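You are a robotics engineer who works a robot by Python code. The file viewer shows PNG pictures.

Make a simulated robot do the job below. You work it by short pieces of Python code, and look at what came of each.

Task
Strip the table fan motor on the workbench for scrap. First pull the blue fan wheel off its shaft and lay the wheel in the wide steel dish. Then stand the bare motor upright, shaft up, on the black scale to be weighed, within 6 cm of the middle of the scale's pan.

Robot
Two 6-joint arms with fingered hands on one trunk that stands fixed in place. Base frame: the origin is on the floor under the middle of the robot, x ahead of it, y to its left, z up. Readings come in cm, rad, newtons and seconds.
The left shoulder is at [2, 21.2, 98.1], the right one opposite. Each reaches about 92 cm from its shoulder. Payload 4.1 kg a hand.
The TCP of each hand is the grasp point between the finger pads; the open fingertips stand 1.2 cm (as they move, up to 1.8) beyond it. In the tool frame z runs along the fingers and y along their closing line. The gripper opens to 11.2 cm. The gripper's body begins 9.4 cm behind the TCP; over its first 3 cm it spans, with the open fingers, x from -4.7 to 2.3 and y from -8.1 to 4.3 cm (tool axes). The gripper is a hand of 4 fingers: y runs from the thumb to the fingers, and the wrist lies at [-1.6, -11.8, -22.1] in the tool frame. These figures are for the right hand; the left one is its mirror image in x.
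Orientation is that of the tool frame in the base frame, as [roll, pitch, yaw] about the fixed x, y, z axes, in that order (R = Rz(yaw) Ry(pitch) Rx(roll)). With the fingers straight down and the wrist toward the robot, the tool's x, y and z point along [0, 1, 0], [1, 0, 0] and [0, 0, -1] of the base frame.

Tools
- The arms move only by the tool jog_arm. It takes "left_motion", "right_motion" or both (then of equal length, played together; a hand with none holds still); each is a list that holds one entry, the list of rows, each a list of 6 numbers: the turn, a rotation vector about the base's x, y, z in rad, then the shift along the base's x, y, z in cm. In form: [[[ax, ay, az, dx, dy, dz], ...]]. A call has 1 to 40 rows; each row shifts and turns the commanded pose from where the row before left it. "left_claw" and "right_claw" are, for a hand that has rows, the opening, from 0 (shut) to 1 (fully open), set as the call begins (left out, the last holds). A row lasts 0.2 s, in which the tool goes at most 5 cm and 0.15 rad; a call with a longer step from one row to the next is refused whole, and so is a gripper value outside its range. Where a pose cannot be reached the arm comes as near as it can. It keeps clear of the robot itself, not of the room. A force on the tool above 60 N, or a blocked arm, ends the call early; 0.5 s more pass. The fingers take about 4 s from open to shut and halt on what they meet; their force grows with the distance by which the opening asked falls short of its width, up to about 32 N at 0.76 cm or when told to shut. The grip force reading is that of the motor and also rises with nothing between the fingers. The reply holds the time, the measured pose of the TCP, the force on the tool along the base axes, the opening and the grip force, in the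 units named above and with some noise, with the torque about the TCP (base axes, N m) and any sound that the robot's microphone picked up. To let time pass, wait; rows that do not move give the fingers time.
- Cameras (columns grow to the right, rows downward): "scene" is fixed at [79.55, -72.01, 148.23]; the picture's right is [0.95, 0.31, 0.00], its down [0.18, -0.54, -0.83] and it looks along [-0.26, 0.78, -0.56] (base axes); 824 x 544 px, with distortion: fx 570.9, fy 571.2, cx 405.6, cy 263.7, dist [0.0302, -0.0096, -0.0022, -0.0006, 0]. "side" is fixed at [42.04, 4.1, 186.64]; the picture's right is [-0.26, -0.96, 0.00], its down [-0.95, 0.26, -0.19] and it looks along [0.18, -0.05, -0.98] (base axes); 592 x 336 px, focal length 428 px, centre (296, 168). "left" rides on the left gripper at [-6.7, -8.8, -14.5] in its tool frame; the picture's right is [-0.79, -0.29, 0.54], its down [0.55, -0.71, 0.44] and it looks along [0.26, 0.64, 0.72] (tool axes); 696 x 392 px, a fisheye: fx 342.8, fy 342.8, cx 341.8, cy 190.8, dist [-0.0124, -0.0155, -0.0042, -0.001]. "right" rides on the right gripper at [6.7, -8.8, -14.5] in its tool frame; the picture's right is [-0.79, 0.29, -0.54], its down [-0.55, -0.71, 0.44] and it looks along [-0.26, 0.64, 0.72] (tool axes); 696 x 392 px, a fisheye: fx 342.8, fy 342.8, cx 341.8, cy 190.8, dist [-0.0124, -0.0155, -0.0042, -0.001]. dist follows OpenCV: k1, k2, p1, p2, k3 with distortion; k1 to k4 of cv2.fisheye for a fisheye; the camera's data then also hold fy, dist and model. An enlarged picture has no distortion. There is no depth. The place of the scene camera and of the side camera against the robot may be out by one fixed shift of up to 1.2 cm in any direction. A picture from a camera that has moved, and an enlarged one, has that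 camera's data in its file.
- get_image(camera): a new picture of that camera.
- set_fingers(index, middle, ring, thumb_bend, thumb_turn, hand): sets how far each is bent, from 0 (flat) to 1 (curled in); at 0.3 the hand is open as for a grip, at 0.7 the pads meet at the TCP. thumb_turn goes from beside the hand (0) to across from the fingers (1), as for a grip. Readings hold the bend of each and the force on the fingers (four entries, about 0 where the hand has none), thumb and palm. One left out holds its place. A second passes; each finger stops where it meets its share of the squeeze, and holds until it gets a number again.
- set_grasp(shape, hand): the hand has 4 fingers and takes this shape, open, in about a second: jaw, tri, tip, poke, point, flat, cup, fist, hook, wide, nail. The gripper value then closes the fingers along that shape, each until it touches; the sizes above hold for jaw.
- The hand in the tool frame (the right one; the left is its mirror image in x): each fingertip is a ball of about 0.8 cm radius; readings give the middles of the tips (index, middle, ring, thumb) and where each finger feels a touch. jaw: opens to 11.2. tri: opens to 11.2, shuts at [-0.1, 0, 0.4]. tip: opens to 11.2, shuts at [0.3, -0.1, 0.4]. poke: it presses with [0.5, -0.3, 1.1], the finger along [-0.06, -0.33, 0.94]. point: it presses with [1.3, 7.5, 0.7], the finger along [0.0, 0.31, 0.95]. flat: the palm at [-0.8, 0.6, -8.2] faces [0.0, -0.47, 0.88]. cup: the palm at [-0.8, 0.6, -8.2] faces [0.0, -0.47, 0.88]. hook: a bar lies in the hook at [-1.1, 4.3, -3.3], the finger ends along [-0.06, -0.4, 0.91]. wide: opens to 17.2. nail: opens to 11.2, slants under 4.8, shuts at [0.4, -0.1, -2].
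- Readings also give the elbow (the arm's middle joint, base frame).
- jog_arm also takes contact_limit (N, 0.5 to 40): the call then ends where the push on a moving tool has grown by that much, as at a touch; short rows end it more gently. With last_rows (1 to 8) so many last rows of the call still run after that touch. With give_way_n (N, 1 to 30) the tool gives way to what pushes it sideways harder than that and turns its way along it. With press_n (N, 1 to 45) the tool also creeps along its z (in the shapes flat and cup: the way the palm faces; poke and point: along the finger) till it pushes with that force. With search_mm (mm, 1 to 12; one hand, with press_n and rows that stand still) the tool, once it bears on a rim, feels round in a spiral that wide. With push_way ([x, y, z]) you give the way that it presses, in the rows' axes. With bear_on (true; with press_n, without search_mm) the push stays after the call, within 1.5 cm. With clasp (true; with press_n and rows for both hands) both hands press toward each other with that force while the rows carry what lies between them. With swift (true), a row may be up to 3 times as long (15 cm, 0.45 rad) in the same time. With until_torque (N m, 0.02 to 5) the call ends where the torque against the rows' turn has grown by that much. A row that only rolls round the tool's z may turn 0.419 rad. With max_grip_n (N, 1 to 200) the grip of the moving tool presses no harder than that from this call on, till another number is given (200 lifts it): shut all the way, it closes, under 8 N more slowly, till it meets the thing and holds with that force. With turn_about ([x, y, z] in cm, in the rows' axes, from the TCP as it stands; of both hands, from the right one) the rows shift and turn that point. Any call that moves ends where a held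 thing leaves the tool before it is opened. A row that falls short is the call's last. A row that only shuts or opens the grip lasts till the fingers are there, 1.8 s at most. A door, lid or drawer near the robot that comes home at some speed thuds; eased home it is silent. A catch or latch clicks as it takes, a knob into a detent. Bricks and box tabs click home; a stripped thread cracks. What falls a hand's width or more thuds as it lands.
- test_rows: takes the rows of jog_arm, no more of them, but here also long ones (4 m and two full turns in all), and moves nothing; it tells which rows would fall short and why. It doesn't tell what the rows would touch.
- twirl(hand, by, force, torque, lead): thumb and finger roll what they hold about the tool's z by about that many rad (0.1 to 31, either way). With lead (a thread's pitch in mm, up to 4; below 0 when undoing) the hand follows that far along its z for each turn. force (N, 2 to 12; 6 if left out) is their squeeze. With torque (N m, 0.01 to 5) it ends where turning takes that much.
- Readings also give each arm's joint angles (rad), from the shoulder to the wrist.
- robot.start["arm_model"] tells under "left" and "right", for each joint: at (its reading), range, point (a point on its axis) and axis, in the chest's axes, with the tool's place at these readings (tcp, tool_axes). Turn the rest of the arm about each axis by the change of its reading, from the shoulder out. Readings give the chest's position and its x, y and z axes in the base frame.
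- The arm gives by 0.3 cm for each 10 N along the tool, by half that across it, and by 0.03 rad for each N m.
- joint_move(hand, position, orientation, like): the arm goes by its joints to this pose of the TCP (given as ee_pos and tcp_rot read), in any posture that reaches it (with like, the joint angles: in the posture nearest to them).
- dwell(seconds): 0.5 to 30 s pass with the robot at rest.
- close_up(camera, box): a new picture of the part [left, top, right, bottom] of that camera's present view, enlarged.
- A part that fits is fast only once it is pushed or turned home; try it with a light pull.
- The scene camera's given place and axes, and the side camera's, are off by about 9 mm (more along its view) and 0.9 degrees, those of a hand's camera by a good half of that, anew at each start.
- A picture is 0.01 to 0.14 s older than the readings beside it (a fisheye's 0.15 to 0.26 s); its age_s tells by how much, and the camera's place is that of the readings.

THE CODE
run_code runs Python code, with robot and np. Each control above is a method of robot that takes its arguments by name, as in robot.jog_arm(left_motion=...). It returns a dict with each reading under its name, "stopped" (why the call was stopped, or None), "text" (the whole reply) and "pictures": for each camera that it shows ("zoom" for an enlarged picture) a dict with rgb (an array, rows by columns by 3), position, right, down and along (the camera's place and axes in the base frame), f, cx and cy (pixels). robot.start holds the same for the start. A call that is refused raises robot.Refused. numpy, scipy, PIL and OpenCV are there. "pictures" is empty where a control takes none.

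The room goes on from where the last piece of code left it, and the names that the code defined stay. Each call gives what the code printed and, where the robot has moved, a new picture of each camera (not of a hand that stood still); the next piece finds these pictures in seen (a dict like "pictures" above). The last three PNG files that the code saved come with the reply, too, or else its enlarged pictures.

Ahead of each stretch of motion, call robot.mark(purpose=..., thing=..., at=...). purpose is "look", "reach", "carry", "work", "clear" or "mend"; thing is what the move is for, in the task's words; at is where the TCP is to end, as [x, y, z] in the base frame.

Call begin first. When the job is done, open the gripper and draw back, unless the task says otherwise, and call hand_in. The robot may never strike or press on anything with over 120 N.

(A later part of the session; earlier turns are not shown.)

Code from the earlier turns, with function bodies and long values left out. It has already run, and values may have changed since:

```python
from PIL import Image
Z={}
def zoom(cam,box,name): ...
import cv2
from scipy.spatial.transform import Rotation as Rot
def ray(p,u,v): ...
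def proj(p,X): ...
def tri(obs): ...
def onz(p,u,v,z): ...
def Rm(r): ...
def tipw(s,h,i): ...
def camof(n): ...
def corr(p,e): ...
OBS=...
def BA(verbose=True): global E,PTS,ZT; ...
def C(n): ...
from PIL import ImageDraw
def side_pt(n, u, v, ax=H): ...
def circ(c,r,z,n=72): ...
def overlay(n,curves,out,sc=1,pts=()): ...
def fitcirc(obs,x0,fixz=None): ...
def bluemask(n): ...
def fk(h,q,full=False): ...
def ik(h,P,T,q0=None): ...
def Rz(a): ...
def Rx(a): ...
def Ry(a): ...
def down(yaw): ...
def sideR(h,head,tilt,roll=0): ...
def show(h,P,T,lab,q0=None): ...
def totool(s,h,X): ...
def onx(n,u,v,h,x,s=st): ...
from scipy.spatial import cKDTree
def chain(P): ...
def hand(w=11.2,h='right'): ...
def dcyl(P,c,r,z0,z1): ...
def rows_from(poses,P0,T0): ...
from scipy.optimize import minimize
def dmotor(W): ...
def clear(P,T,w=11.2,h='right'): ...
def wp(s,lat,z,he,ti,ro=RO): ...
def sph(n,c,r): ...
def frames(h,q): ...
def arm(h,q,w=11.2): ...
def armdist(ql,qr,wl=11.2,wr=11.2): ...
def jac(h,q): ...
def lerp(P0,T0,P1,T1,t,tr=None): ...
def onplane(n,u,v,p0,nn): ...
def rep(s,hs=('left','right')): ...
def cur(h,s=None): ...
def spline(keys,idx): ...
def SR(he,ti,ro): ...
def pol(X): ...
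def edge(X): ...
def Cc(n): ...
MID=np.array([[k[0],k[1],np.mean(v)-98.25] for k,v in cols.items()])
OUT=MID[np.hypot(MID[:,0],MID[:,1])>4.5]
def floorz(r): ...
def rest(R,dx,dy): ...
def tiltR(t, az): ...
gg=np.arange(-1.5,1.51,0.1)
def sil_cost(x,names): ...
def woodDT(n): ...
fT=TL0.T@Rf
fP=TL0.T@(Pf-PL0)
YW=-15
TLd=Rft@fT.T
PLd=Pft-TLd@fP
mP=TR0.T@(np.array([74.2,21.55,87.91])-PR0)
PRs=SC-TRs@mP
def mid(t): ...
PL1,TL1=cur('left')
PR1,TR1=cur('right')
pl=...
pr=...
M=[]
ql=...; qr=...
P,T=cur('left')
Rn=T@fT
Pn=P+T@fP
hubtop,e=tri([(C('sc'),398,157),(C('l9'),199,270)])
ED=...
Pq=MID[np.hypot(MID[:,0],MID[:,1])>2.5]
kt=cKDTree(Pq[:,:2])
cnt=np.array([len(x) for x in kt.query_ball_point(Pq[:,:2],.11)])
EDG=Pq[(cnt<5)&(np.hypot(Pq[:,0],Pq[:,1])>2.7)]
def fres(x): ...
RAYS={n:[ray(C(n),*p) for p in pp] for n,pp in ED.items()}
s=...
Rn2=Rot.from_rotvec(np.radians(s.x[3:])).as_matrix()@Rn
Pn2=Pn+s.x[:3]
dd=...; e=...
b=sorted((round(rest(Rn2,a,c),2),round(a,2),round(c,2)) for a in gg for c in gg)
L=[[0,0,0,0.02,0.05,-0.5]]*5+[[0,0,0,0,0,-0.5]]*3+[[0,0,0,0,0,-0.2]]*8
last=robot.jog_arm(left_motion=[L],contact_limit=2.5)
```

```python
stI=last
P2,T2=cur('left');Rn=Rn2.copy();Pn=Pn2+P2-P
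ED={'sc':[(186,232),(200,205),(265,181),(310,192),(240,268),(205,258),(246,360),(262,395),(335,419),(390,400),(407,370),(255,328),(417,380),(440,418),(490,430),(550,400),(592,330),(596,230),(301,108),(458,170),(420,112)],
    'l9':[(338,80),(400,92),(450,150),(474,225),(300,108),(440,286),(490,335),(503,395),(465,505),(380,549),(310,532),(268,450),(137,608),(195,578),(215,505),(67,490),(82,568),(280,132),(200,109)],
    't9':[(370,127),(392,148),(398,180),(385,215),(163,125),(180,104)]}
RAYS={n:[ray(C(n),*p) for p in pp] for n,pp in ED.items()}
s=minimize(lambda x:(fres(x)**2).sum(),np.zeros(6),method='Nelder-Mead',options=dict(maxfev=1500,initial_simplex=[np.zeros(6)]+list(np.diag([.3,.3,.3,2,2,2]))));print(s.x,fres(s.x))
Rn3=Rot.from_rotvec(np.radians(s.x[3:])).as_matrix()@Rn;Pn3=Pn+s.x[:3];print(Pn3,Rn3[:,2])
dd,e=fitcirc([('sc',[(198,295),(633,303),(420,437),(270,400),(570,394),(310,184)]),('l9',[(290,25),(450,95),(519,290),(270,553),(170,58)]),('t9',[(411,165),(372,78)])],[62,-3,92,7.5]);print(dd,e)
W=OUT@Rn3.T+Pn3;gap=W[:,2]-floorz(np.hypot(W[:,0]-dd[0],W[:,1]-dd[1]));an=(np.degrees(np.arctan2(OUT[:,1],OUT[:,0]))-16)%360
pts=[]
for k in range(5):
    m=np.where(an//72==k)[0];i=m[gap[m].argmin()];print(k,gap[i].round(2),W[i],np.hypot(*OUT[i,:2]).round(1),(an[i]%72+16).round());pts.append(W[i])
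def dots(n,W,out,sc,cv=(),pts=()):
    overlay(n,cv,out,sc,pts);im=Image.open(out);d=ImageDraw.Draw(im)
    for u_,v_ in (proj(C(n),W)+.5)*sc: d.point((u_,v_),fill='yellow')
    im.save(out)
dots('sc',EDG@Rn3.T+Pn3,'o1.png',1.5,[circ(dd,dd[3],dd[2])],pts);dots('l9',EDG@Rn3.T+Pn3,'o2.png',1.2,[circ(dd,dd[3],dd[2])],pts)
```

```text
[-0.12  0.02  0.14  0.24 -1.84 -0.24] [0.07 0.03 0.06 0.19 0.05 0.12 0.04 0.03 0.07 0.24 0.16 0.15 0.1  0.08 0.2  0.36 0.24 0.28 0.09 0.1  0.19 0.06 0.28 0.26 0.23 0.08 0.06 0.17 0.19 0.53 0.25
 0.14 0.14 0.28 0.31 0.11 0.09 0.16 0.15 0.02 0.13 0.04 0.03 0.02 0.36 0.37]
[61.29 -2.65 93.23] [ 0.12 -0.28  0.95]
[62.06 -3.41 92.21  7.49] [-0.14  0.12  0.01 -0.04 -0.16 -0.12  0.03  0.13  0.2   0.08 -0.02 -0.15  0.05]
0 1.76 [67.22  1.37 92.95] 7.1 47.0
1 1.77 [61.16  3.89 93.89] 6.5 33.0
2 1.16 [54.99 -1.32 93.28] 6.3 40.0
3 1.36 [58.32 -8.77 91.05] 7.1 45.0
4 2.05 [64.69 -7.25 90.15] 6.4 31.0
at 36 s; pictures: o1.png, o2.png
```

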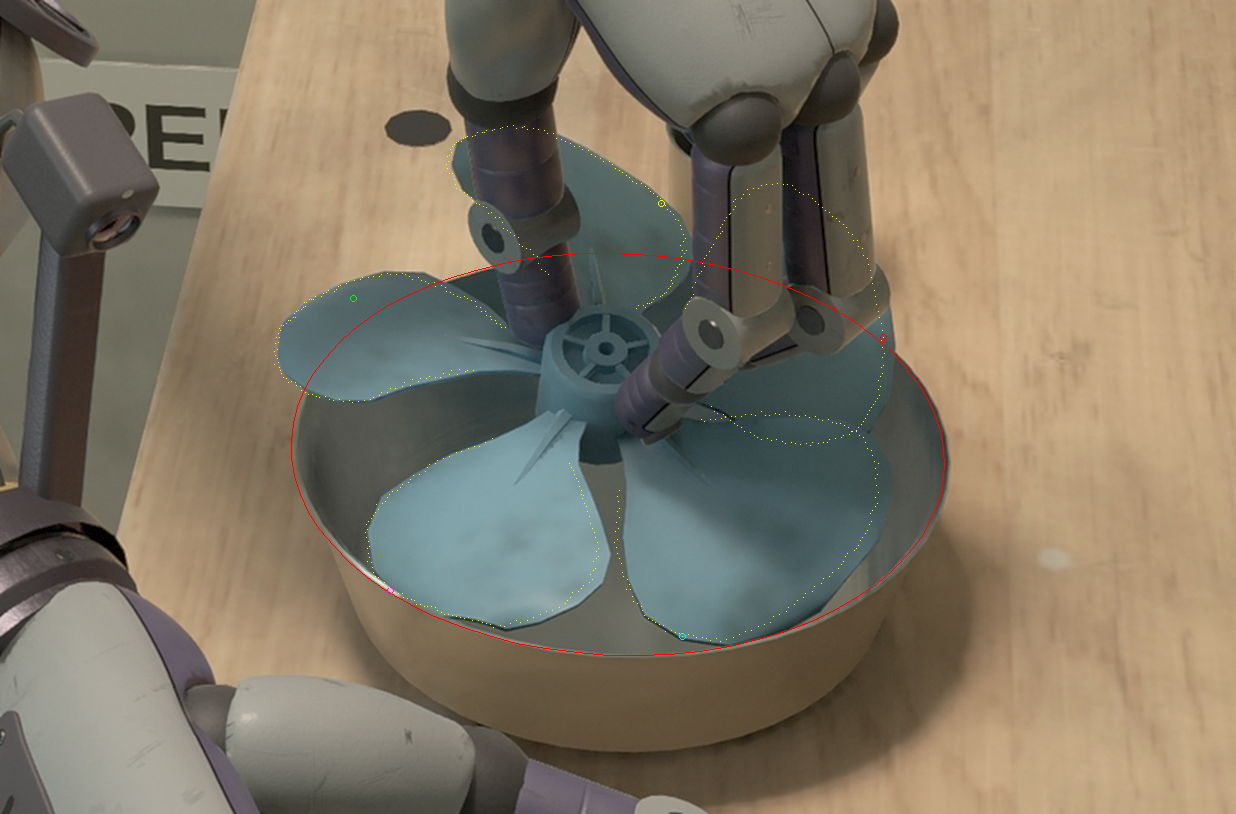

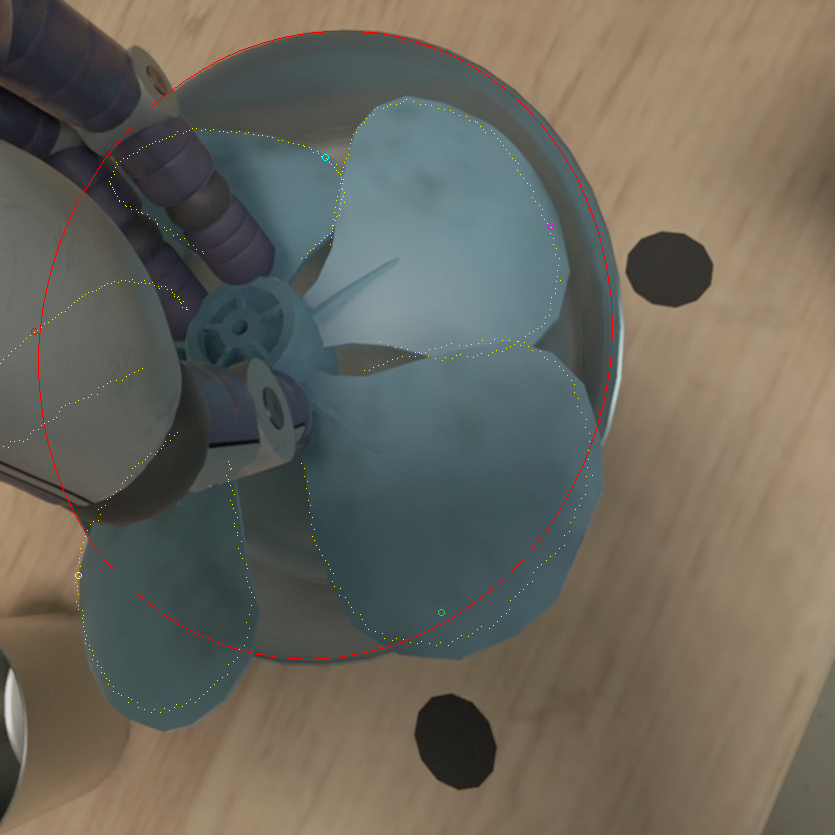

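```python
H0=PTS['hub'].copy()
g2=np.arange(-8.4,8.41,0.1);zz=np.arange(95.5,100.8,0.1)
G=np.stack(np.meshgrid(g2,g2,zz,indexing='ij'),-1).reshape(-1,3);rr_=np.hypot(G[:,0],G[:,1]);G=G[(rr_<8.4)&(rr_>1.65)]
hp={n:(u_,v_) for n,u_,v_ in OBS['hub']}
for n in ['t1','s1','r1','l1','r5','r6']:
    a=np.asarray(Z[n]['rgb']).astype(int);m=cv2.dilate((((a[...,1]-a[...,0])>4)|((a[...,2]-a[...,0])>0)).astype(np.uint8),np.ones((3,3),np.uint8));q=C(n)
    if n in('r5','r6'): continue
    sh=np.array(hp[n])-proj(q,H0)[0]
    uv=np.round(proj(q,G+[H0[0],H0[1],0])+sh).astype(int);ok=(uv[:,0]>=0)&(uv[:,1]>=0)&(uv[:,0]<m.shape[1])&(uv[:,1]<m.shape[0]);keep=np.ones(len(G),bool);keep[ok]=m[uv[ok,1],uv[ok,0]]>0;G=G[keep]
r_=np.hypot(G[:,0],G[:,1]);an_=(np.degrees(np.arctan2(G[:,1],G[:,0]))-16)%360
for k in range(5):
    m=an_//72==k;print(k,r_[m].max().round(2),G[m,2].min().round(1),G[m,2].max().round(1))
# extra radial size that explains the present contact
def fz(r,d): r=r+d;return np.where(r<6.0,88.1,np.where(r<7.35,88.1+(r-6.0)/1.35*4.1,np.where(r<7.55+d,92.2,80)))
OUT2=OUT*[1.025,1.025,1.05]-[0,0,.08]
def gaps(R,Pc,d):
    W=OUT2@R.T+Pc;gp=W[:,2]-fz(np.hypot(W[:,0]-dd[0],W[:,1]-dd[1]),d);return np.array([gp[an//72==k].min() for k in range(5)])
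for d in [0,.1,.2,.3,.4]: print(d,gaps(Rn3,Pn3,d),gaps(Rn2,Pn,d))
gg=np.arange(-2,2.01,.1)
for d in [0.15,.3]:
  for t in [0,6,12,15,18,22,26]:
    row=[]
    for az in [300,312,324,336]:
        R=Rz(YW)@tiltR(t,az);W=OUT2@R.T
        row.append('%.2f(%.1f,%.1f)'%min(((fz(np.hypot(W[:,0]+a,W[:,1]+c),d)-W[:,2]).max(),a,c) for a in gg[:24] for c in gg[17:]))
    print(d,t,*row)
print(Pn3[:2]-dd[:2],np.degrees(np.arctan2(Rn3[1,2],Rn3[0,2]))%360-YW)
```

```text
0 8.39 95.5 100.7
1 7.54 95.5 100.3
2 7.72 95.5 100.7
3 7.69 95.5 100.7
4 7.63 95.5 100.7
0 [1.03 1.47 0.96 0.72 1.86] [0.46 1.36 1.03 0.74 1.62]
0.1 [0.73 1.44 0.94 0.41 1.86] [0.27 1.27 1.01 0.43 1.41]
0.2 [0.53 1.39 0.92 0.11 1.71] [0.03 1.21 0.98 0.13 1.11]
0.3 [ 0.28  1.34  0.92 -0.2   1.41] [-0.18  1.16  0.96 -0.17  0.8 ]
0.4 [ 0.14  1.3   0.91 -0.5   1.1 ] [-0.3   1.14  0.96 -0.48  0.5 ]
0.15 0 93.23(0.0,0.0) 93.23(0.0,0.0) 93.23(0.0,0.0) 93.23(0.0,0.0)
0.15 6 93.13(-0.2,0.3) 93.04(-0.4,0.4) 93.02(-0.7,0.6) 93.05(-0.5,0.4)
0.15 12 92.83(-0.6,0.7) 92.76(-1.1,1.1) 92.92(-1.2,1.1) 93.02(-1.0,0.9)
0.15 15 92.68(-1.0,1.1) 92.77(-1.1,1.2) 93.01(-1.2,1.1) 93.09(-1.2,1.0)
0.15 18 92.52(-1.1,1.3) 92.77(-1.1,1.2) 93.09(-1.1,1.0) 93.16(-1.2,1.0)
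0.15 22 92.45(-1.0,1.2) 92.78(-1.0,1.1) 93.15(-0.9,0.9) 93.24(-1.1,0.9)
0.15 26 92.42(-0.9,1.1) 92.83(-0.9,1.0) 93.21(-0.8,0.8) 93.33(-1.1,0.9)
0.3 0 93.39(0.0,0.0) 93.39(0.0,0.0) 93.39(0.0,0.0) 93.39(0.0,0.0)
0.3 6 93.18(-0.3,0.5) 93.14(-0.8,0.8) 93.14(-0.9,0.9) 93.22(-0.9,0.8)
0.3 12 92.93(-1.1,1.3) 93.06(-1.3,1.4) 93.23(-1.1,1.1) 93.42(-1.0,0.9)
0.3 15 92.85(-1.0,1.2) 93.10(-1.2,1.3) 93.29(-1.1,1.1) 93.51(-1.0,0.9)
0.3 18 92.86(-1.4,1.7) 93.16(-1.0,1.1) 93.35(-1.1,1.1) 93.58(-2.0,-0.3)
0.3 22 92.74(-1.1,1.4) 93.17(-1.3,1.5) 93.44(-1.0,1.0) 93.58(-2.0,-0.3)
0.3 26 92.67(-0.9,1.2) 93.20(-1.2,1.4) 93.53(-0.9,0.9) 93.65(-2.0,-0.3)
[-0.77  0.76] 308.94655815813417
at 36 s; pictures: none, as the robot has not moved
```

```python
d=0.2
for t in [15,18,21,24,28]:
    row=[]
    for az in [282,288,294,300,306]:
        R=Rz(YW)@tiltR(t,az);W=OUT2@R.T
        row.append('%.2f(%.1f,%.1f)'%min(((fz(np.hypot(W[:,0]+a,W[:,1]+c),d)-W[:,2]).max(),a,c) for a in gg[:24] for c in np.arange(0,2.6,.1)))
    print(t,*row)
print(Rot.from_matrix(Rn3@(Rz(YW)@tiltR(17.8,309)).T).as_rotvec(degrees=True))
```

```text
15 92.79(-2.0,2.5) 92.70(-2.0,2.5) 92.76(-1.9,2.3) 92.71(-1.1,1.3) 92.78(-1.0,1.1)
18 92.74(-2.0,2.5) 92.63(-1.9,2.5) 92.66(-1.0,1.2) 92.65(-1.2,1.4) 92.83(-1.0,1.1)
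21 92.71(-1.9,2.5) 92.57(-1.8,2.5) 92.51(-1.0,1.3) 92.62(-1.0,1.2) 92.84(-1.2,1.4)
24 92.65(-1.9,2.5) 92.47(-1.8,2.5) 92.37(-1.0,1.3) 92.56(-1.3,1.6) 92.82(-1.2,1.4)
28 92.83(-2.0,2.5) 92.59(-1.8,2.4) 92.29(-1.4,1.9) 92.50(-1.1,1.4) 92.76(-1.0,1.2)
[-0.08 -0.29  0.69]
at 36 s; pictures: none, as the robot has not moved
```

```python
Rt=Rz(YW)@tiltR(22,296);Pt=np.array([dd[0]-1.05,dd[1]+1.35,92.55])
dR=Rt@(Rz(YW)@tiltR(17.8,309)).T
Tt=dR@T2;Ptcp=Pt+dR@(P2-Pn3);print(Ptcp)
pl=spline([(P2,T2),(Ptcp+[0,0,0.4],Tt),(Ptcp+[0,0,-0.7],Tt)],[0,4,11])
robot.mark(purpose="carry",thing="blue fan wheel into the wide steel dish",at=Ptcp.tolist())
last=robot.jog_arm(left_motion=[rows_from(pl[1:],*pl[0])],contact_limit=2.5);rep(last,['left'])
zoom("left",[270,130,530,392],"l9");zoom("scene",[385,235,515,355],"sc");zoom("side",[255,110,350,200],"t9")
```

```text
[60.84 -2.01 93.84]
t 38.6 stopped stopped in row 10 (left hand): the force on the tool changed by as much as was asked; the commanded pose now lies on the row's line, as far along as the tool got
  left ee_pos [60.92, -2.01, 93.81]
  left tcp_rot [-3.009, -0.123, 1.17]
  left force [0.1, -0.3, 1.0]
  left torque [0.01, -0.08, 0.04]
  left grip_width 1.67
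  left finger_force 25.9
  left bend [0.6, 0.63, 1.0, 0.67, 1.0]
  left finger forces [12.0, 12.9, 0.1, 0.0, 25.5, 0.0]
  left fingertips [[-0.77, 2.05, 0.42], [1.07, 1.97, 0.29], [2.74, -2.43, -6.46], [0.05, -1.48, 0.35]]
  left joint angles [-0.56, 0.827, 0.0, 1.426, -0.759, 0.693, 0.586]
['left_touch: [[-0.59, 1.8, 0.62], [0.61, 1.53, 0.45], -, [0.0, -1.05, 0.47]]', 'right_touch: [[0.73, 3.64, 0.45], [-1.0, 4.11, 0.62], [-3.09, 3.49, 0.02], [-0.14, -4.06, 0.0]]', "left joints allow a turn about the tool's z of: [1.047, -0.698]", "stopped in row 10 (left hand): the force on the tool changed by as much as was asked; the commanded pose now lies on the row's line, as far along as the tool got"]
l9 (696, 696, 3) {'position': array([ 51.41,  -7.27, 108.51]), 'right': array([-0.61, -0.53, -0.59]), 'down': array([-0.47,  0.84, -0.27]), 'along': array([ 0.64,  0.12, -0.76]), 'f': 710.4, 'cx': 175.8, 'cy': 143.0, 'age_s': 0.199}
sc (543, 824, 3) {'position': array([ 79.55, -72.01, 148.23]), 'right': array([0.95, 0.31, 0.  ]), 'down': array([ 0.18, -0.54, -0.83]), 'along': array([-0.26,  0.78, -0.56]), 'f': 2583.8, 'cx': 211.1, 'cy': 129.6, 'age_s': 0.112}
t9 (336, 592, 3) {'position': array([ 42.04,   4.1 , 186.64]), 'right': array([-0.26, -0.96,  0.  ]), 'down': array([-0.95,  0.26, -0.19]), 'along': array([ 0.18, -0.05, -0.98]), 'f': 1597.4, 'cx': 271.7, 'cy': 216.5, 'age_s': 0.061}
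at 39 s; pictures: scene, left, side, l9.png, sc.png, t9.png
```

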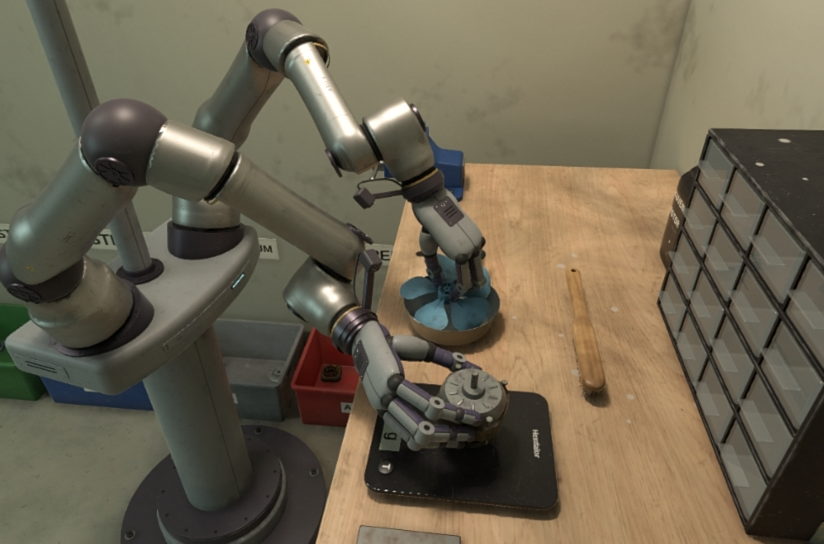

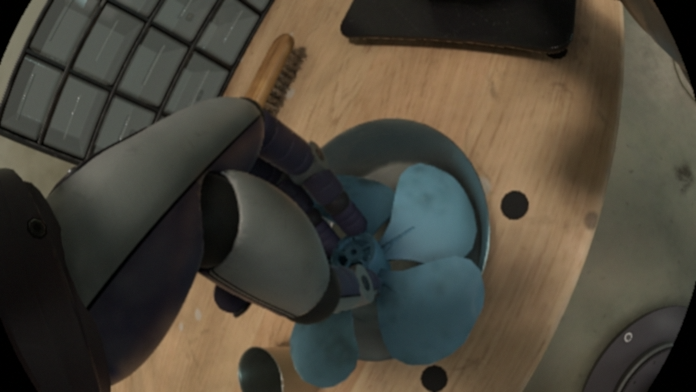

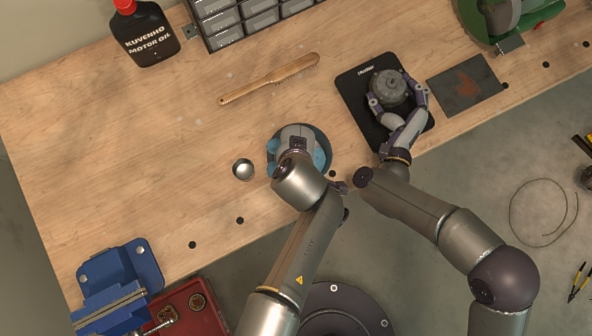

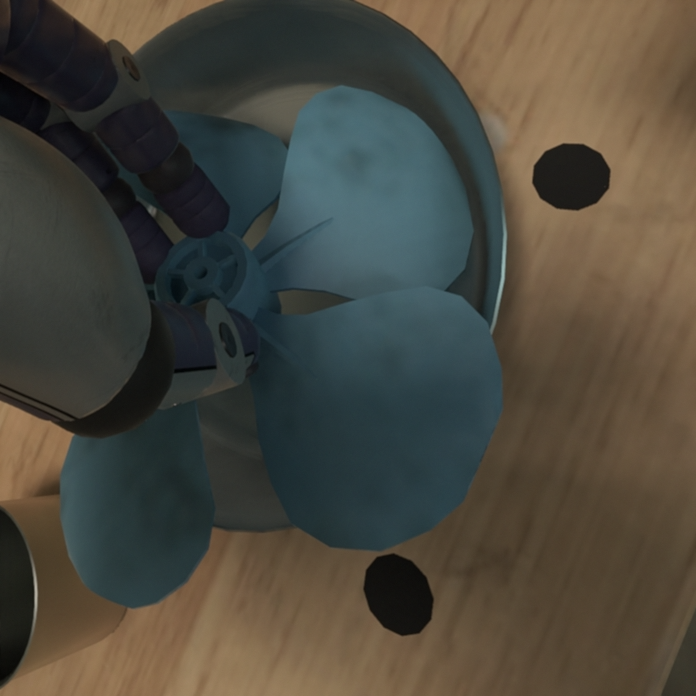

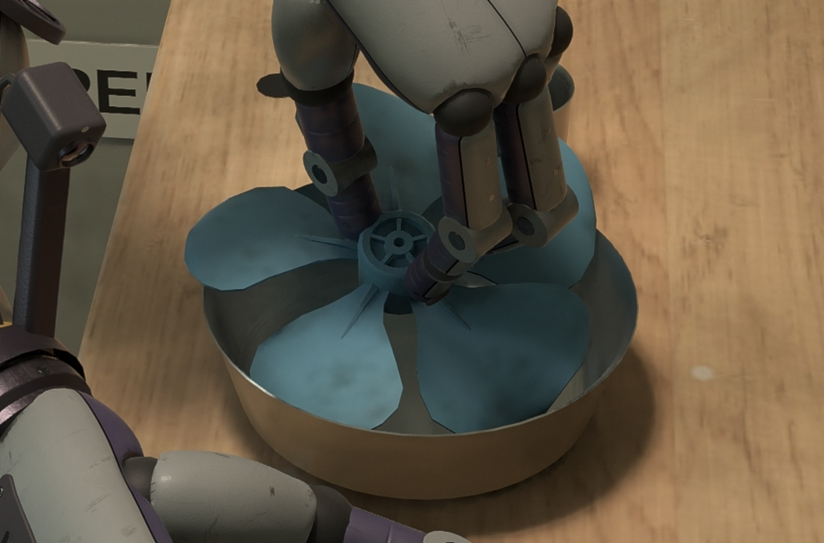

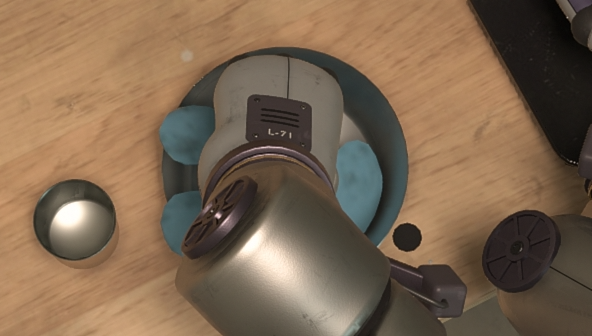

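```python
P,T=cur('left');ax=Rt[:,2]
robot.mark(purpose="clear",thing="blue fan wheel",at=[54,16,112])
last=robot.jog_arm(left_motion=[[[0]*6]],left_claw=0.265);rep(last,['left'])
pl=spline([(P,T),(P+ax*1.4,T),(P+ax*2+[0,0.2,3],T)],[0,4,7])
last=robot.jog_arm(left_motion=[rows_from(pl[1:],*pl[0])]);rep(last)
zoom("scene",[385,235,515,355],"sc");zoom("scene",[395,340,535,470],"sm");zoom("right",[240,170,420,350],"rm")
```

```text
t 40.5 stopped None
  left ee_pos [61.0, -1.84, 93.84]
  left tcp_rot [-3.006, -0.12, 1.171]
  left force [0.1, 0.2, 0.7]
  left torque [-0.03, 0.04, 0.0]
  left grip_width 2.85
  left finger_force 0.0
  left bend [0.6, 0.6, 0.94, 0.6, 1.0]
  left finger forces [0.0, 0.3, 0.0, 0.1, 0.3, 0.0]
  left fingertips [[-0.77, 2.27, 0.31], [1.06, 2.24, 0.44], [2.69, -2.07, -4.68], [0.05, -2.33, 0.34]]
  left joint angles [-0.559, 0.826, 0.0, 1.428, -0.757, 0.691, 0.585]
['left_mean force: [0.03, -0.13, 0.64]', 'right_mean force: [0.13, -0.03, -8.57]', 'right_touch: [[0.69, 3.67, 0.5], [-0.99, 4.26, 0.63], [-3.09, 3.47, 0.11], [-0.11, -4.07, -0.01]]', "left joints allow a turn about the tool's z of: [1.047, -0.698]"]
t 42.4 stopped None
  left ee_pos [61.01, -2.58, 98.65]
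  left tcp_rot [-3.008, -0.122, 1.171]
  left force [0.0, 0.7, 0.6]
  left torque [0.01, -0.01, 0.0]
  left grip_width 2.87
  left finger_force 0.1
  left bend [0.6, 0.59, 0.94, 0.6, 1.0]
  left finger forces [0.0, 0.0, 0.0, 0.0, 0.0, 0.0]
  left fingertips [[-0.77, 2.27, 0.31], [1.1, 2.29, 0.42], [2.71, -2.07, -4.48], [0.0, -2.39, 0.31]]
  left joint angles [-0.599, 0.817, 0.0, 1.271, -0.649, 0.838, 0.464]
  right ee_pos [70.44, -26.01, 96.92]
  right tcp_rot [2.883, -1.272, 0.41]
  right force [0.3, -0.2, -8.6]
  right torque [0.05, 0.06, -0.02]
  right grip_width 6.65
  right finger_force 31.9
  right bend [0.46, 0.42, 0.47, 0.49, 0.99]
  right finger forces [14.2, 11.8, 3.8, 0.0, 28.1, 0.1]
  right fingertips [[1.0, 4.17, 0.45], [-1.05, 4.62, 0.44], [-3.25, 4.09, -0.01], [-0.02, -4.38, 0.29]]
  right joint angles [-0.185, 0.773, 0.0, 1.705, 0.852, -1.087, 0.546]
['right_touch: [[0.67, 3.78, 0.51], [-0.97, 4.21, 0.58], [-3.07, 3.41, 0.09], [-0.08, -4.01, -0.01]]', "left joints allow a turn about the tool's z of: [0.873, -0.873]"]
sc (543, 824, 3) {'position': array([ 79.55, -72.01, 148.23]), 'right': array([0.95, 0.31, 0.  ]), 'down': array([ 0.18, -0.54, -0.83]), 'along': array([-0.26,  0.78, -0.56]), 'f': 2583.8, 'cx': 211.1, 'cy': 129.6, 'age_s': 0.113}
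sm (543, 824, 3) {'position': array([ 79.55, -72.01, 148.23]), 'right': array([0.95, 0.31, 0.  ]), 'down': array([ 0.18, -0.54, -0.83]), 'along': array([-0.26,  0.78, -0.56]), 'f': 2391.6, 'cx': 163.3, 'cy': -319.7, 'age_s': 0.113}
rm (696, 696, 3) {'position': array([ 56.95, -18.48, 106.76]), 'right': array([-0.68, -0.45, -0.58]), 'down': array([ 0.15,  0.69, -0.71]), 'along': array([ 0.72, -0.56, -0.41]), 'f': 1188.3, 'cx': 395.9, 'cy': 75.3, 'age_s': 0.213}
at 42 s; pictures: scene, left, side, sc.png, sm.png, rm.png
```

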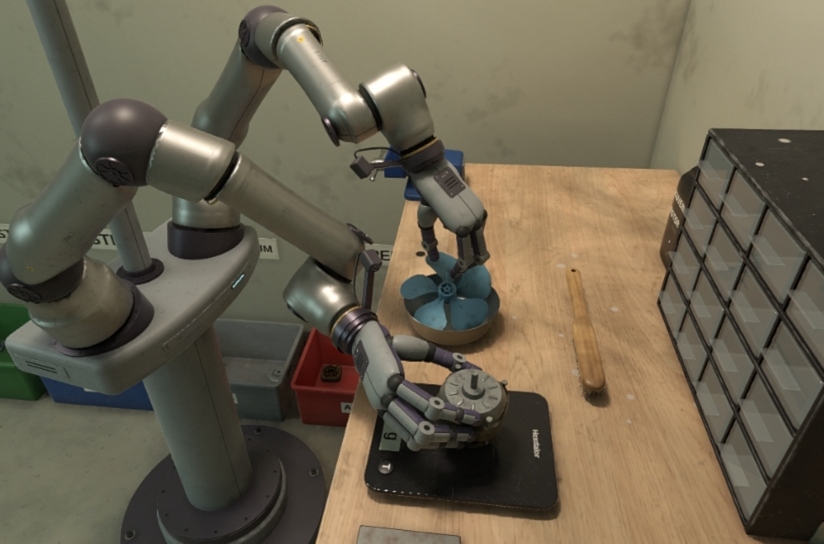

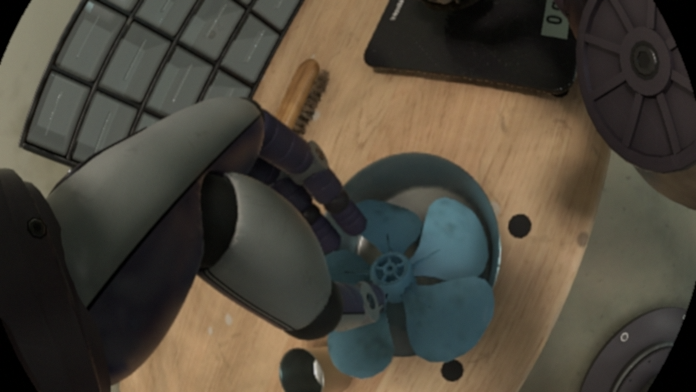

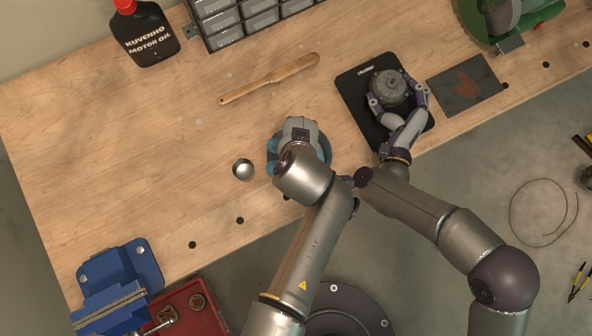

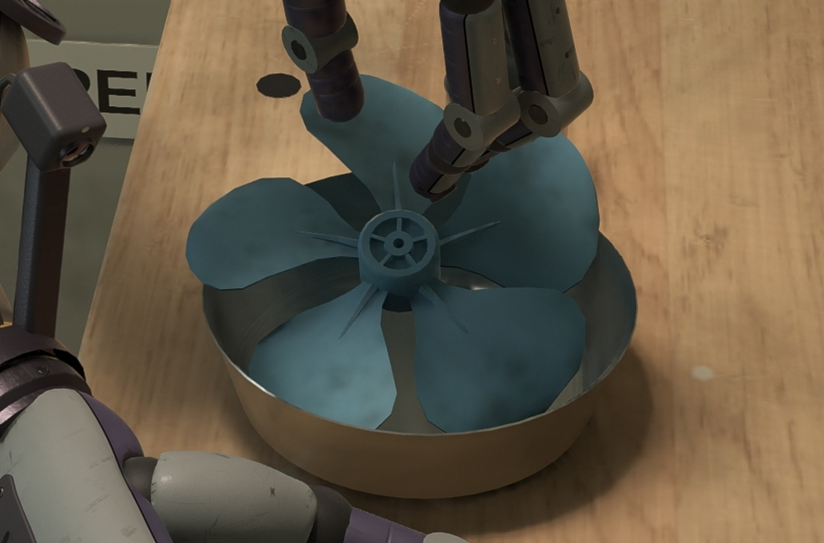

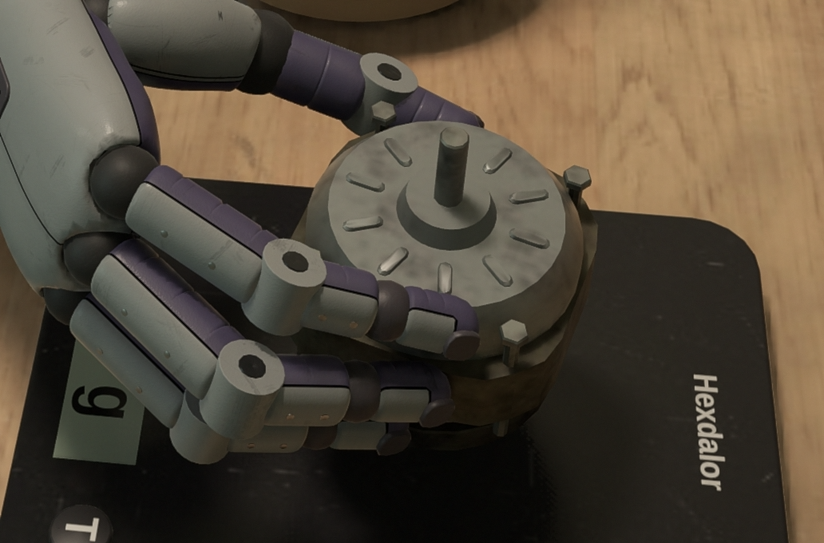

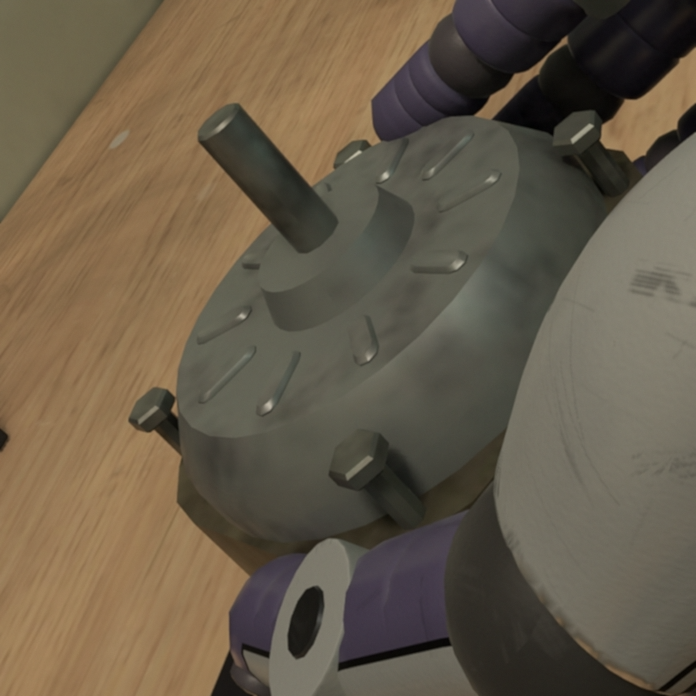

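```python
B=[tri([(C('sm'),*a),(C('rm'),*b)]) for a,b in [((383,109),(358,455)),((577,175),(150,407)),((514,330),(352,152)),((454,136),(219,121))]]
for b in B: print(b)
b=[x[0] for x in B];n=np.cross(b[1]-b[0],b[2]-b[0]);n/=np.linalg.norm(n)*np.sign(n[2]);c=(b[0]+b[2])/2;n2=(b[3]-c)/np.linalg.norm(b[3]-c);print(n,n2,c,'base',c-n*5.55)
cs=[onz(C('t2'),u_,v_,89.8) for u_,v_ in [(290,77),(419,19),(512,181),(379,244)]];print('scale middle',np.mean(cs,0))
```

```text
(array([ 68.32, -23.08,  98.21]), [array([-0., -0., -0.]), array([0., 0., 0.])])
(array([ 74.09, -23.61,  97.94]), [array([-0.03, -0.03, -0.03]), array([0.03, 0.03, 0.03])])
(array([ 73.52, -29.43,  97.71]), [array([-0.01, -0.01, -0.  ]), array([0.01, 0.01, 0.  ])])
(array([ 71.06, -26.45, 101.22]), [array([-0.02, -0.03, -0.02]), array([0.02, 0.03, 0.02])])
[ 0.04 -0.04  1.  ] [ 0.04 -0.06  1.  ] [ 70.92 -26.25  97.96] base [ 70.68 -26.01  92.42]
scale middle [ 69.86 -26.23  89.8 ]
at 42 s; pictures: none, as the robot has not moved
```

```python
nm=(2*n+n2)/3;nm/=np.linalg.norm(nm);dR=Rot.from_rotvec(np.cross(nm,[0,0,1])).as_matrix();base=c-n*5.55
P,T=cur('right');tb=np.array([70.4,-26.15,90.4]);Pt=tb+dR@(P-base);Tt=dR@T
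PL,TLc=cur('left')
pr=spline([(P,T),(Pt+[0,0,.9],Tt),(Pt,Tt)],[0,7,12])
pl=spline([(PL,TLc),(PL+[-2,6,7],lerp(PL,TLc,PL,down(-5),.4)[1]),([52,18,113],down(-5))],[0,5,12])
robot.mark(purpose="carry",thing="bare motor onto the black scale (left hand draws back)",at=(Pt-[0,0,.7]).tolist())
last=robot.jog_arm(left_motion=[rows_from(pl[1:],*pl[0])],right_motion=[rows_from(pr[1:],*pr[0])],left_claw=1.0);rep(last,['right'])
last=robot.jog_arm(right_motion=[[[0,0,0,0,0,-0.2]]*8],contact_limit=8);rep(last,['right'])
zoom("scene",[355,330,565,520],"sm")
```

```text
t 45.3 stopped None
  right ee_pos [70.01, -25.89, 94.9]
  right tcp_rot [2.671, -1.286, 0.616]
  right force [-0.5, 0.0, -7.4]
  right torque [0.02, 0.07, 0.01]
  right grip_width 6.66
  right finger_force 31.8
  right bend [0.46, 0.42, 0.47, 0.49, 0.99]
  right finger forces [14.1, 11.8, 4.1, 0.0, 28.9, 0.1]
  right fingertips [[1.0, 4.17, 0.45], [-1.05, 4.62, 0.44], [-3.22, 3.98, 0.03], [-0.02, -4.38, 0.29]]
  right joint angles [-0.176, 0.836, 0.0, 1.749, 0.763, -1.204, 0.637]
['right_touch: [[0.74, 3.7, 0.49], [-1.07, 4.27, 0.52], [-3.11, 3.54, 0.05], [-0.07, -4.05, 0.05]]', "left joints allow a turn about the tool's z of: [1.571, -1.745]", "right joints allow a turn about the tool's z of: [1.745, -4.189]"]
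t 47.2 stopped stopped in row 7 (right hand): the force on the tool changed by as much as was asked; the commanded pose now lies on the row's line, as far along as the tool got
  right ee_pos [70.01, -25.92, 94.21]
  right tcp_rot [2.648, -1.284, 0.639]
  right force [-0.8, 0.6, -3.8]
  right torque [-0.17, 0.03, -0.05]
  right grip_width 6.72
  right finger_force 32.1
  right bend [0.46, 0.43, 0.47, 0.49, 0.99]
  right finger forces [14.3, 11.4, 4.0, 0.1, 28.1, 0.1]
  right fingertips [[1.0, 4.17, 0.45], [-1.05, 4.62, 0.44], [-3.22, 3.98, 0.03], [0.07, -4.41, 0.24]]
  right joint angles [-0.171, 0.855, 0.0, 1.749, 0.75, -1.223, 0.648]
['right_touch: [[0.72, 3.63, 0.49], [-0.98, 4.11, 0.63], [-3.18, 3.52, 0.09], [0.06, -4.01, -0.03]]', "right joints allow a turn about the tool's z of: [1.745, -4.189]", "stopped in row 7 (right hand): the force on the tool changed by as much as was asked; the commanded pose now lies on the row's line, as far along as the tool got"]
sm (543, 824, 3) {'position': array([ 79.55, -72.01, 148.23]), 'right': array([0.95, 0.31, 0.  ]), 'down': array([ 0.18, -0.54, -0.83]), 'along': array([-0.26,  0.78, -0.56]), 'f': 1638.5, 'cx': 256.2, 'cy': -190.2, 'age_s': 0.052}
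at 47 s; pictures: scene, right, left, side, sm.png
```

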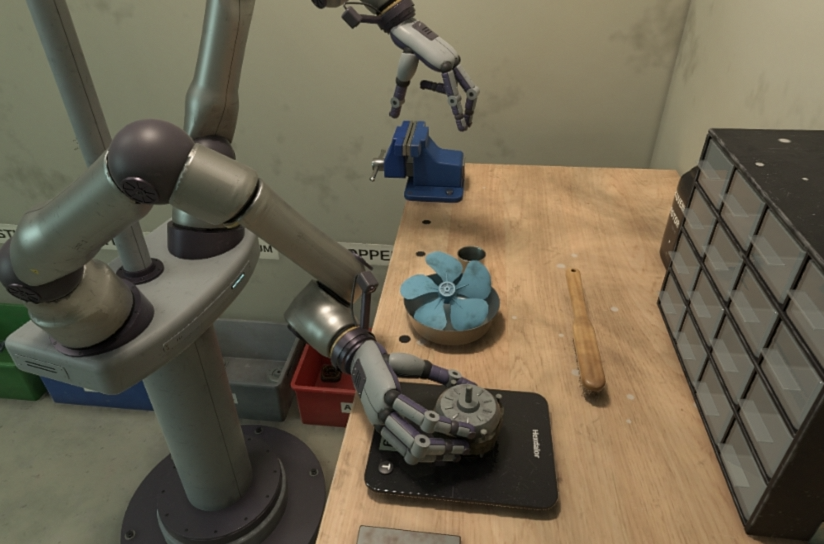

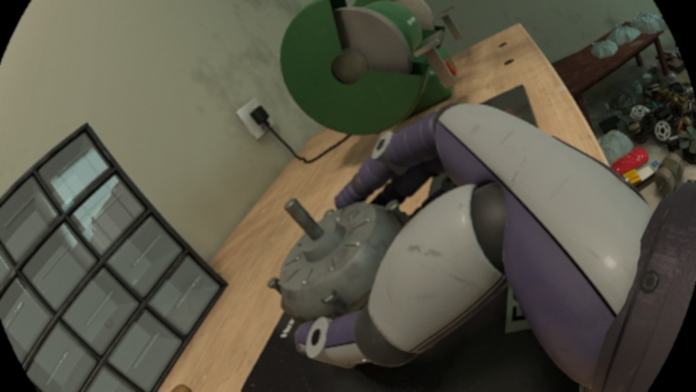

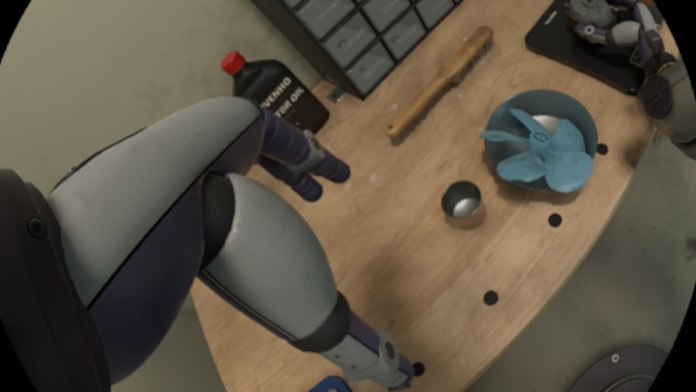

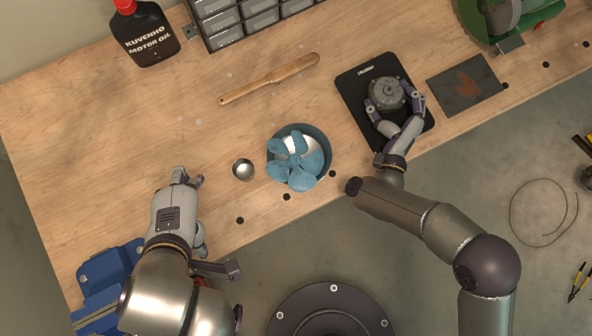

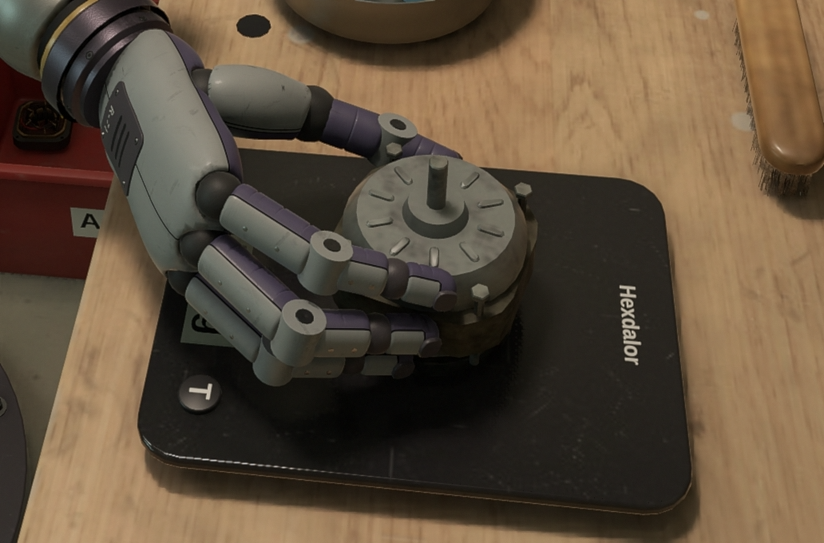

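```python
robot.mark(purpose="clear",thing="bare motor",at=[55,-28.5,107])
last=robot.jog_arm(right_motion=[[[0,0,0,0,0,-0.12]]+[[0]*6]*7],right_claw=1.0);rep(last,['right'])
assert last['right_grip_width']>10.5 and max(last['right_finger forces'])<1
P,T=cur('right');bk=-np.array([T[0,2],T[1,2],0]);bk/=np.linalg.norm(bk)
pr=spline([(P,T),(P+bk*2.5+[0,0,3],T),(P+bk*8+[0,0,8],T),(P+bk*15+[0,0,13],T)],[0,4,8,12])
last=robot.jog_arm(right_motion=[rows_from(pr[1:],*pr[0])]);rep(last)
zoom("scene",[355,330,565,520],"sm");zoom("side",[225,40,450,205],"tm");zoom("left",[470,80,610,205],"lm")
```

```text
t 49.0 stopped None
  right ee_pos [69.96, -25.88, 94.05]
  right tcp_rot [2.647, -1.285, 0.64]
  right force [0.3, 0.7, 0.6]
  right torque [0.01, 0.02, -0.01]
  right grip_width 10.99
  right finger_force 0.0
  right bend [0.3, 0.3, 0.3, 0.24, 0.97]
  right finger forces [0.1, 0.0, 0.0, 0.1, 0.0, 0.0]
  right fingertips [[1.21, 6.27, 0.4], [-1.08, 6.34, 0.5], [-3.38, 6.38, 0.15], [0.03, -6.47, 0.18]]
  right joint angles [-0.171, 0.857, 0.0, 1.749, 0.749, -1.222, 0.653]
['left_mean force: [0.06, 0.13, -0.01]', 'right_mean force: [0.05, -0.08, 0.1]', "right joints allow a turn about the tool's z of: [1.745, -4.189]"]
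t 51.9 stopped None
  left ee_pos [52.02, 18.08, 112.97]
  left tcp_rot [-3.136, 0.006, 1.481]
  left force [0.8, -0.1, -0.4]
  left torque [-0.05, 0.0, -0.03]
  left grip_width 10.66
  left finger_force 0.0
  left bend [0.3, 0.3, 0.94, 0.33, 0.97]
  left finger forces [0.0, 0.1, 0.0, 0.0, 0.0, 0.1]
  left fingertips [[-1.22, 6.23, 0.37], [1.06, 6.24, 0.44], [2.71, -2.07, -4.48], [-0.02, -6.51, 0.18]]
  left joint angles [-0.45, 0.209, 0.0, 1.648, -0.641, 0.874, 0.562]
  right ee_pos [55.02, -27.97, 106.95]
  right tcp_rot [2.647, -1.285, 0.64]
  right force [-0.1, 0.9, -0.7]
  right torque [0.02, 0.0, 0.02]
  right grip_width 10.99
  right finger_force 0.0
  right bend [0.3, 0.3, 0.3, 0.24, 0.97]
  right finger forces [0.0, 0.0, 0.0, 0.0, 0.0, 0.1]
  right fingertips [[1.21, 6.27, 0.4], [-1.08, 6.34, 0.5], [-3.38, 6.38, 0.15], [0.03, -6.47, 0.18]]
  right joint angles [-0.316, 0.326, 0.0, 2.231, 0.904, -1.244, 0.557]
["right joints allow a turn about the tool's z of: [1.571, -4.189]"]
sm (543, 824, 3) {'position': array([ 79.55, -72.01, 148.23]), 'right': array([0.95, 0.31, 0.  ]), 'down': array([ 0.18, -0.54, -0.83]), 'along': array([-0.26,  0.78, -0.56]), 'f': 1638.5, 'cx': 256.2, 'cy': -190.2, 'age_s': 0.073}
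tm (336, 592, 3) {'position': array([ 42.04,   4.1 , 186.64]), 'right': array([-0.26, -0.96,  0.  ]), 'down': array([-0.95,  0.26, -0.19]), 'along': array([ 0.18, -0.05, -0.98]), 'f': 871.3, 'cx': 211.5, 'cy': 260.7, 'age_s': 0.089}
lm (696, 696, 3) {'position': array([ 42.73,  12.23, 127.6 ]), 'right': array([-0.36, -0.77, -0.53]), 'down': array([-0.66,  0.61, -0.44]), 'along': array([ 0.66,  0.2 , -0.72]), 'f': 1011.6, 'cx': -398.3, 'cy': 546.5, 'age_s': 0.194}
at 52 s; pictures: scene, right, side, sm.png, tm.png, lm.png
```

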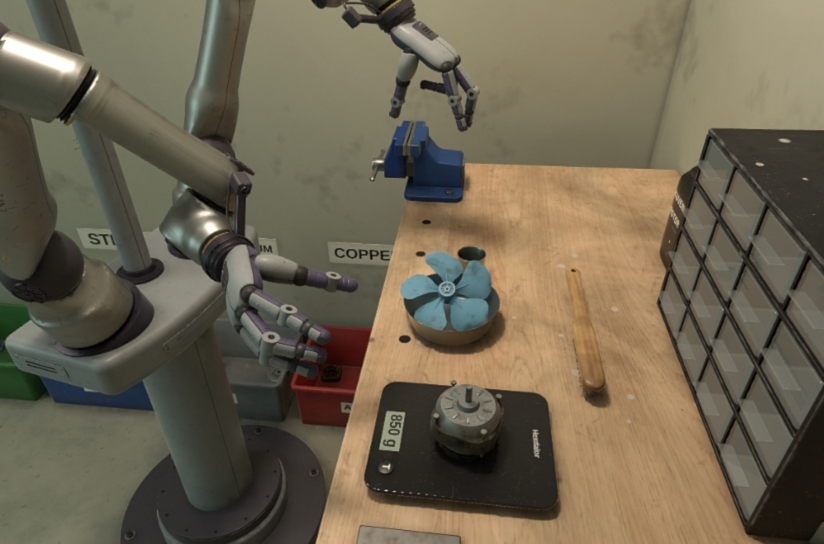

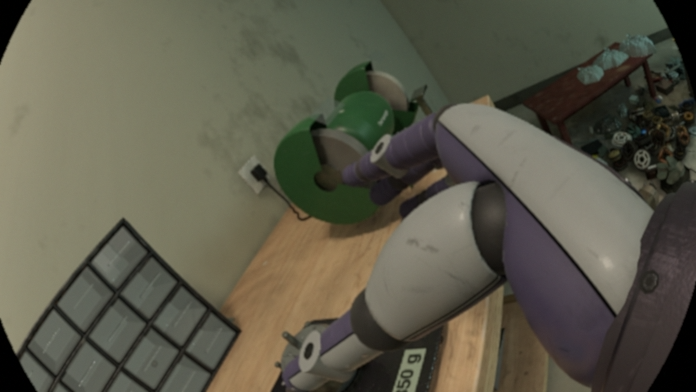

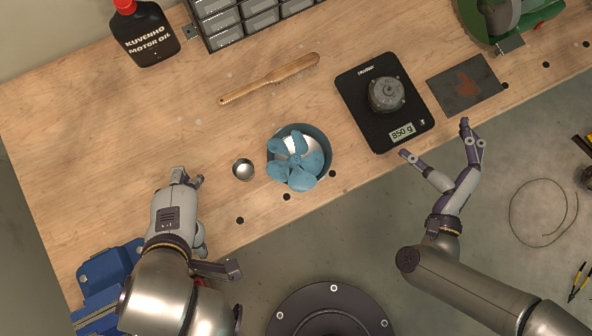

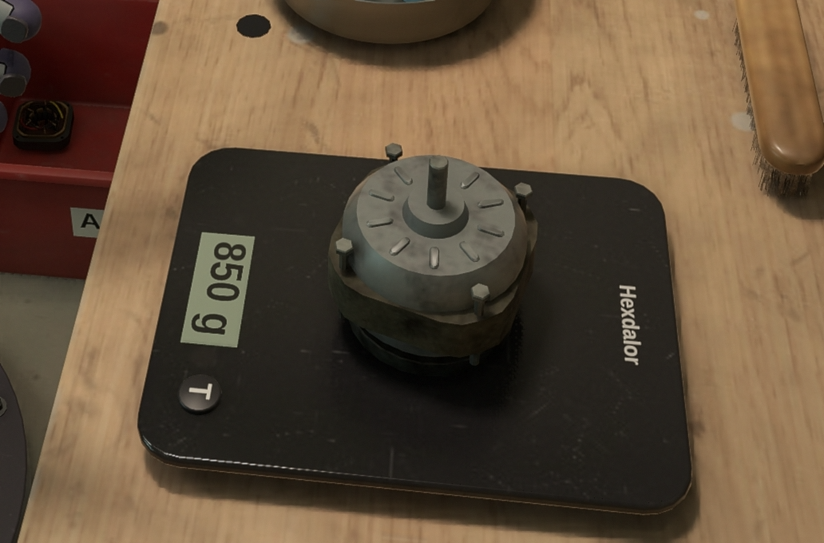

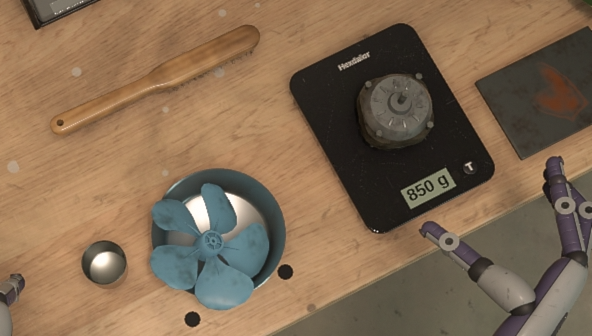

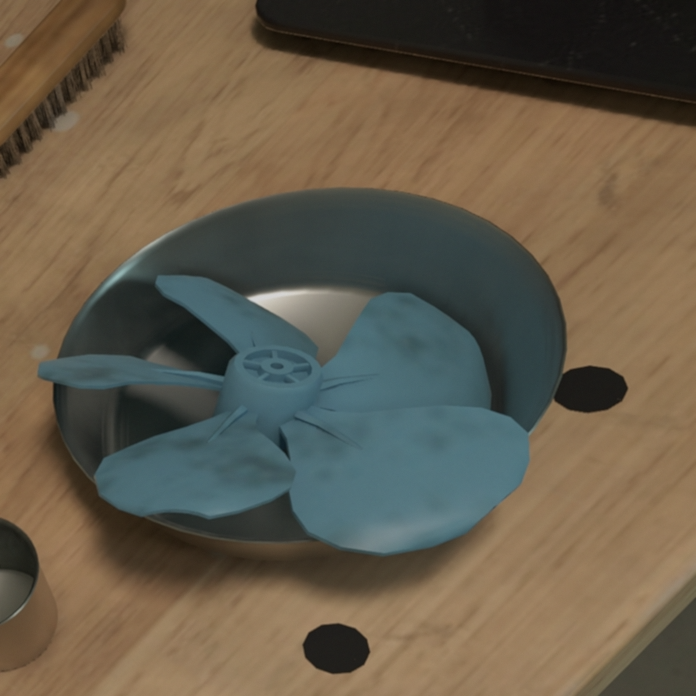

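```python
sh=tri([(C('sm'),438,161),(C('tm'),406,92)]);print('shaft top',sh,'off middle',np.linalg.norm(sh[0][:2]-np.mean(cs,0)[:2]))
print('hub',tri([(C('tm'),211,240),(C('lm'),277,365),(C('sc'),398,243)]))
print('dish',fitcirc([('tm',[(151,235),(286,235),(218,168)]),('sc',[(202.5,293),(636,300),(420,434)]),('lm',[(345,187),(567,340),(53,390),(260,541)])],[62,-3,92,7.5]))
robot.dwell(seconds=1.5)
zoom("scene",[385,235,515,355],"sc2");zoom("scene",[355,330,565,520],"sm2")
```

```text
shaft top (array([ 70.41, -26.17,  98.54]), [array([-0.01, -0.01, -0.  ]), array([0.01, 0.01, 0.  ])]) off middle 0.5482928049865347
hub (array([61.28, -2.23, 93.41]), [array([0.15, 0.2 , 0.02]), array([-0.13, -0.18,  0.  ]), array([-0.02, -0.02, -0.02])])
dish (array([62.21, -3.19, 92.19,  7.49]), array([ 0.09, -0.06,  0.02, -0.08,  0.03, -0.  , -0.02,  0.14, -0.1 , -0.02]))
sc2 (543, 824, 3) {'position': array([ 79.55, -72.01, 148.23]), 'right': array([0.95, 0.31, 0.  ]), 'down': array([ 0.18, -0.54, -0.83]), 'along': array([-0.26,  0.78, -0.56]), 'f': 2583.8, 'cx': 211.1, 'cy': 129.6, 'age_s': 0.107}
sm2 (543, 824, 3) {'position': array([ 79.55, -72.01, 148.23]), 'right': array([0.95, 0.31, 0.  ]), 'down': array([ 0.18, -0.54, -0.83]), 'along': array([-0.26,  0.78, -0.56]), 'f': 1638.5, 'cx': 256.2, 'cy': -190.2, 'age_s': 0.107}
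at 53 s; pictures: scene, side, sc2.png, sm2.png
```

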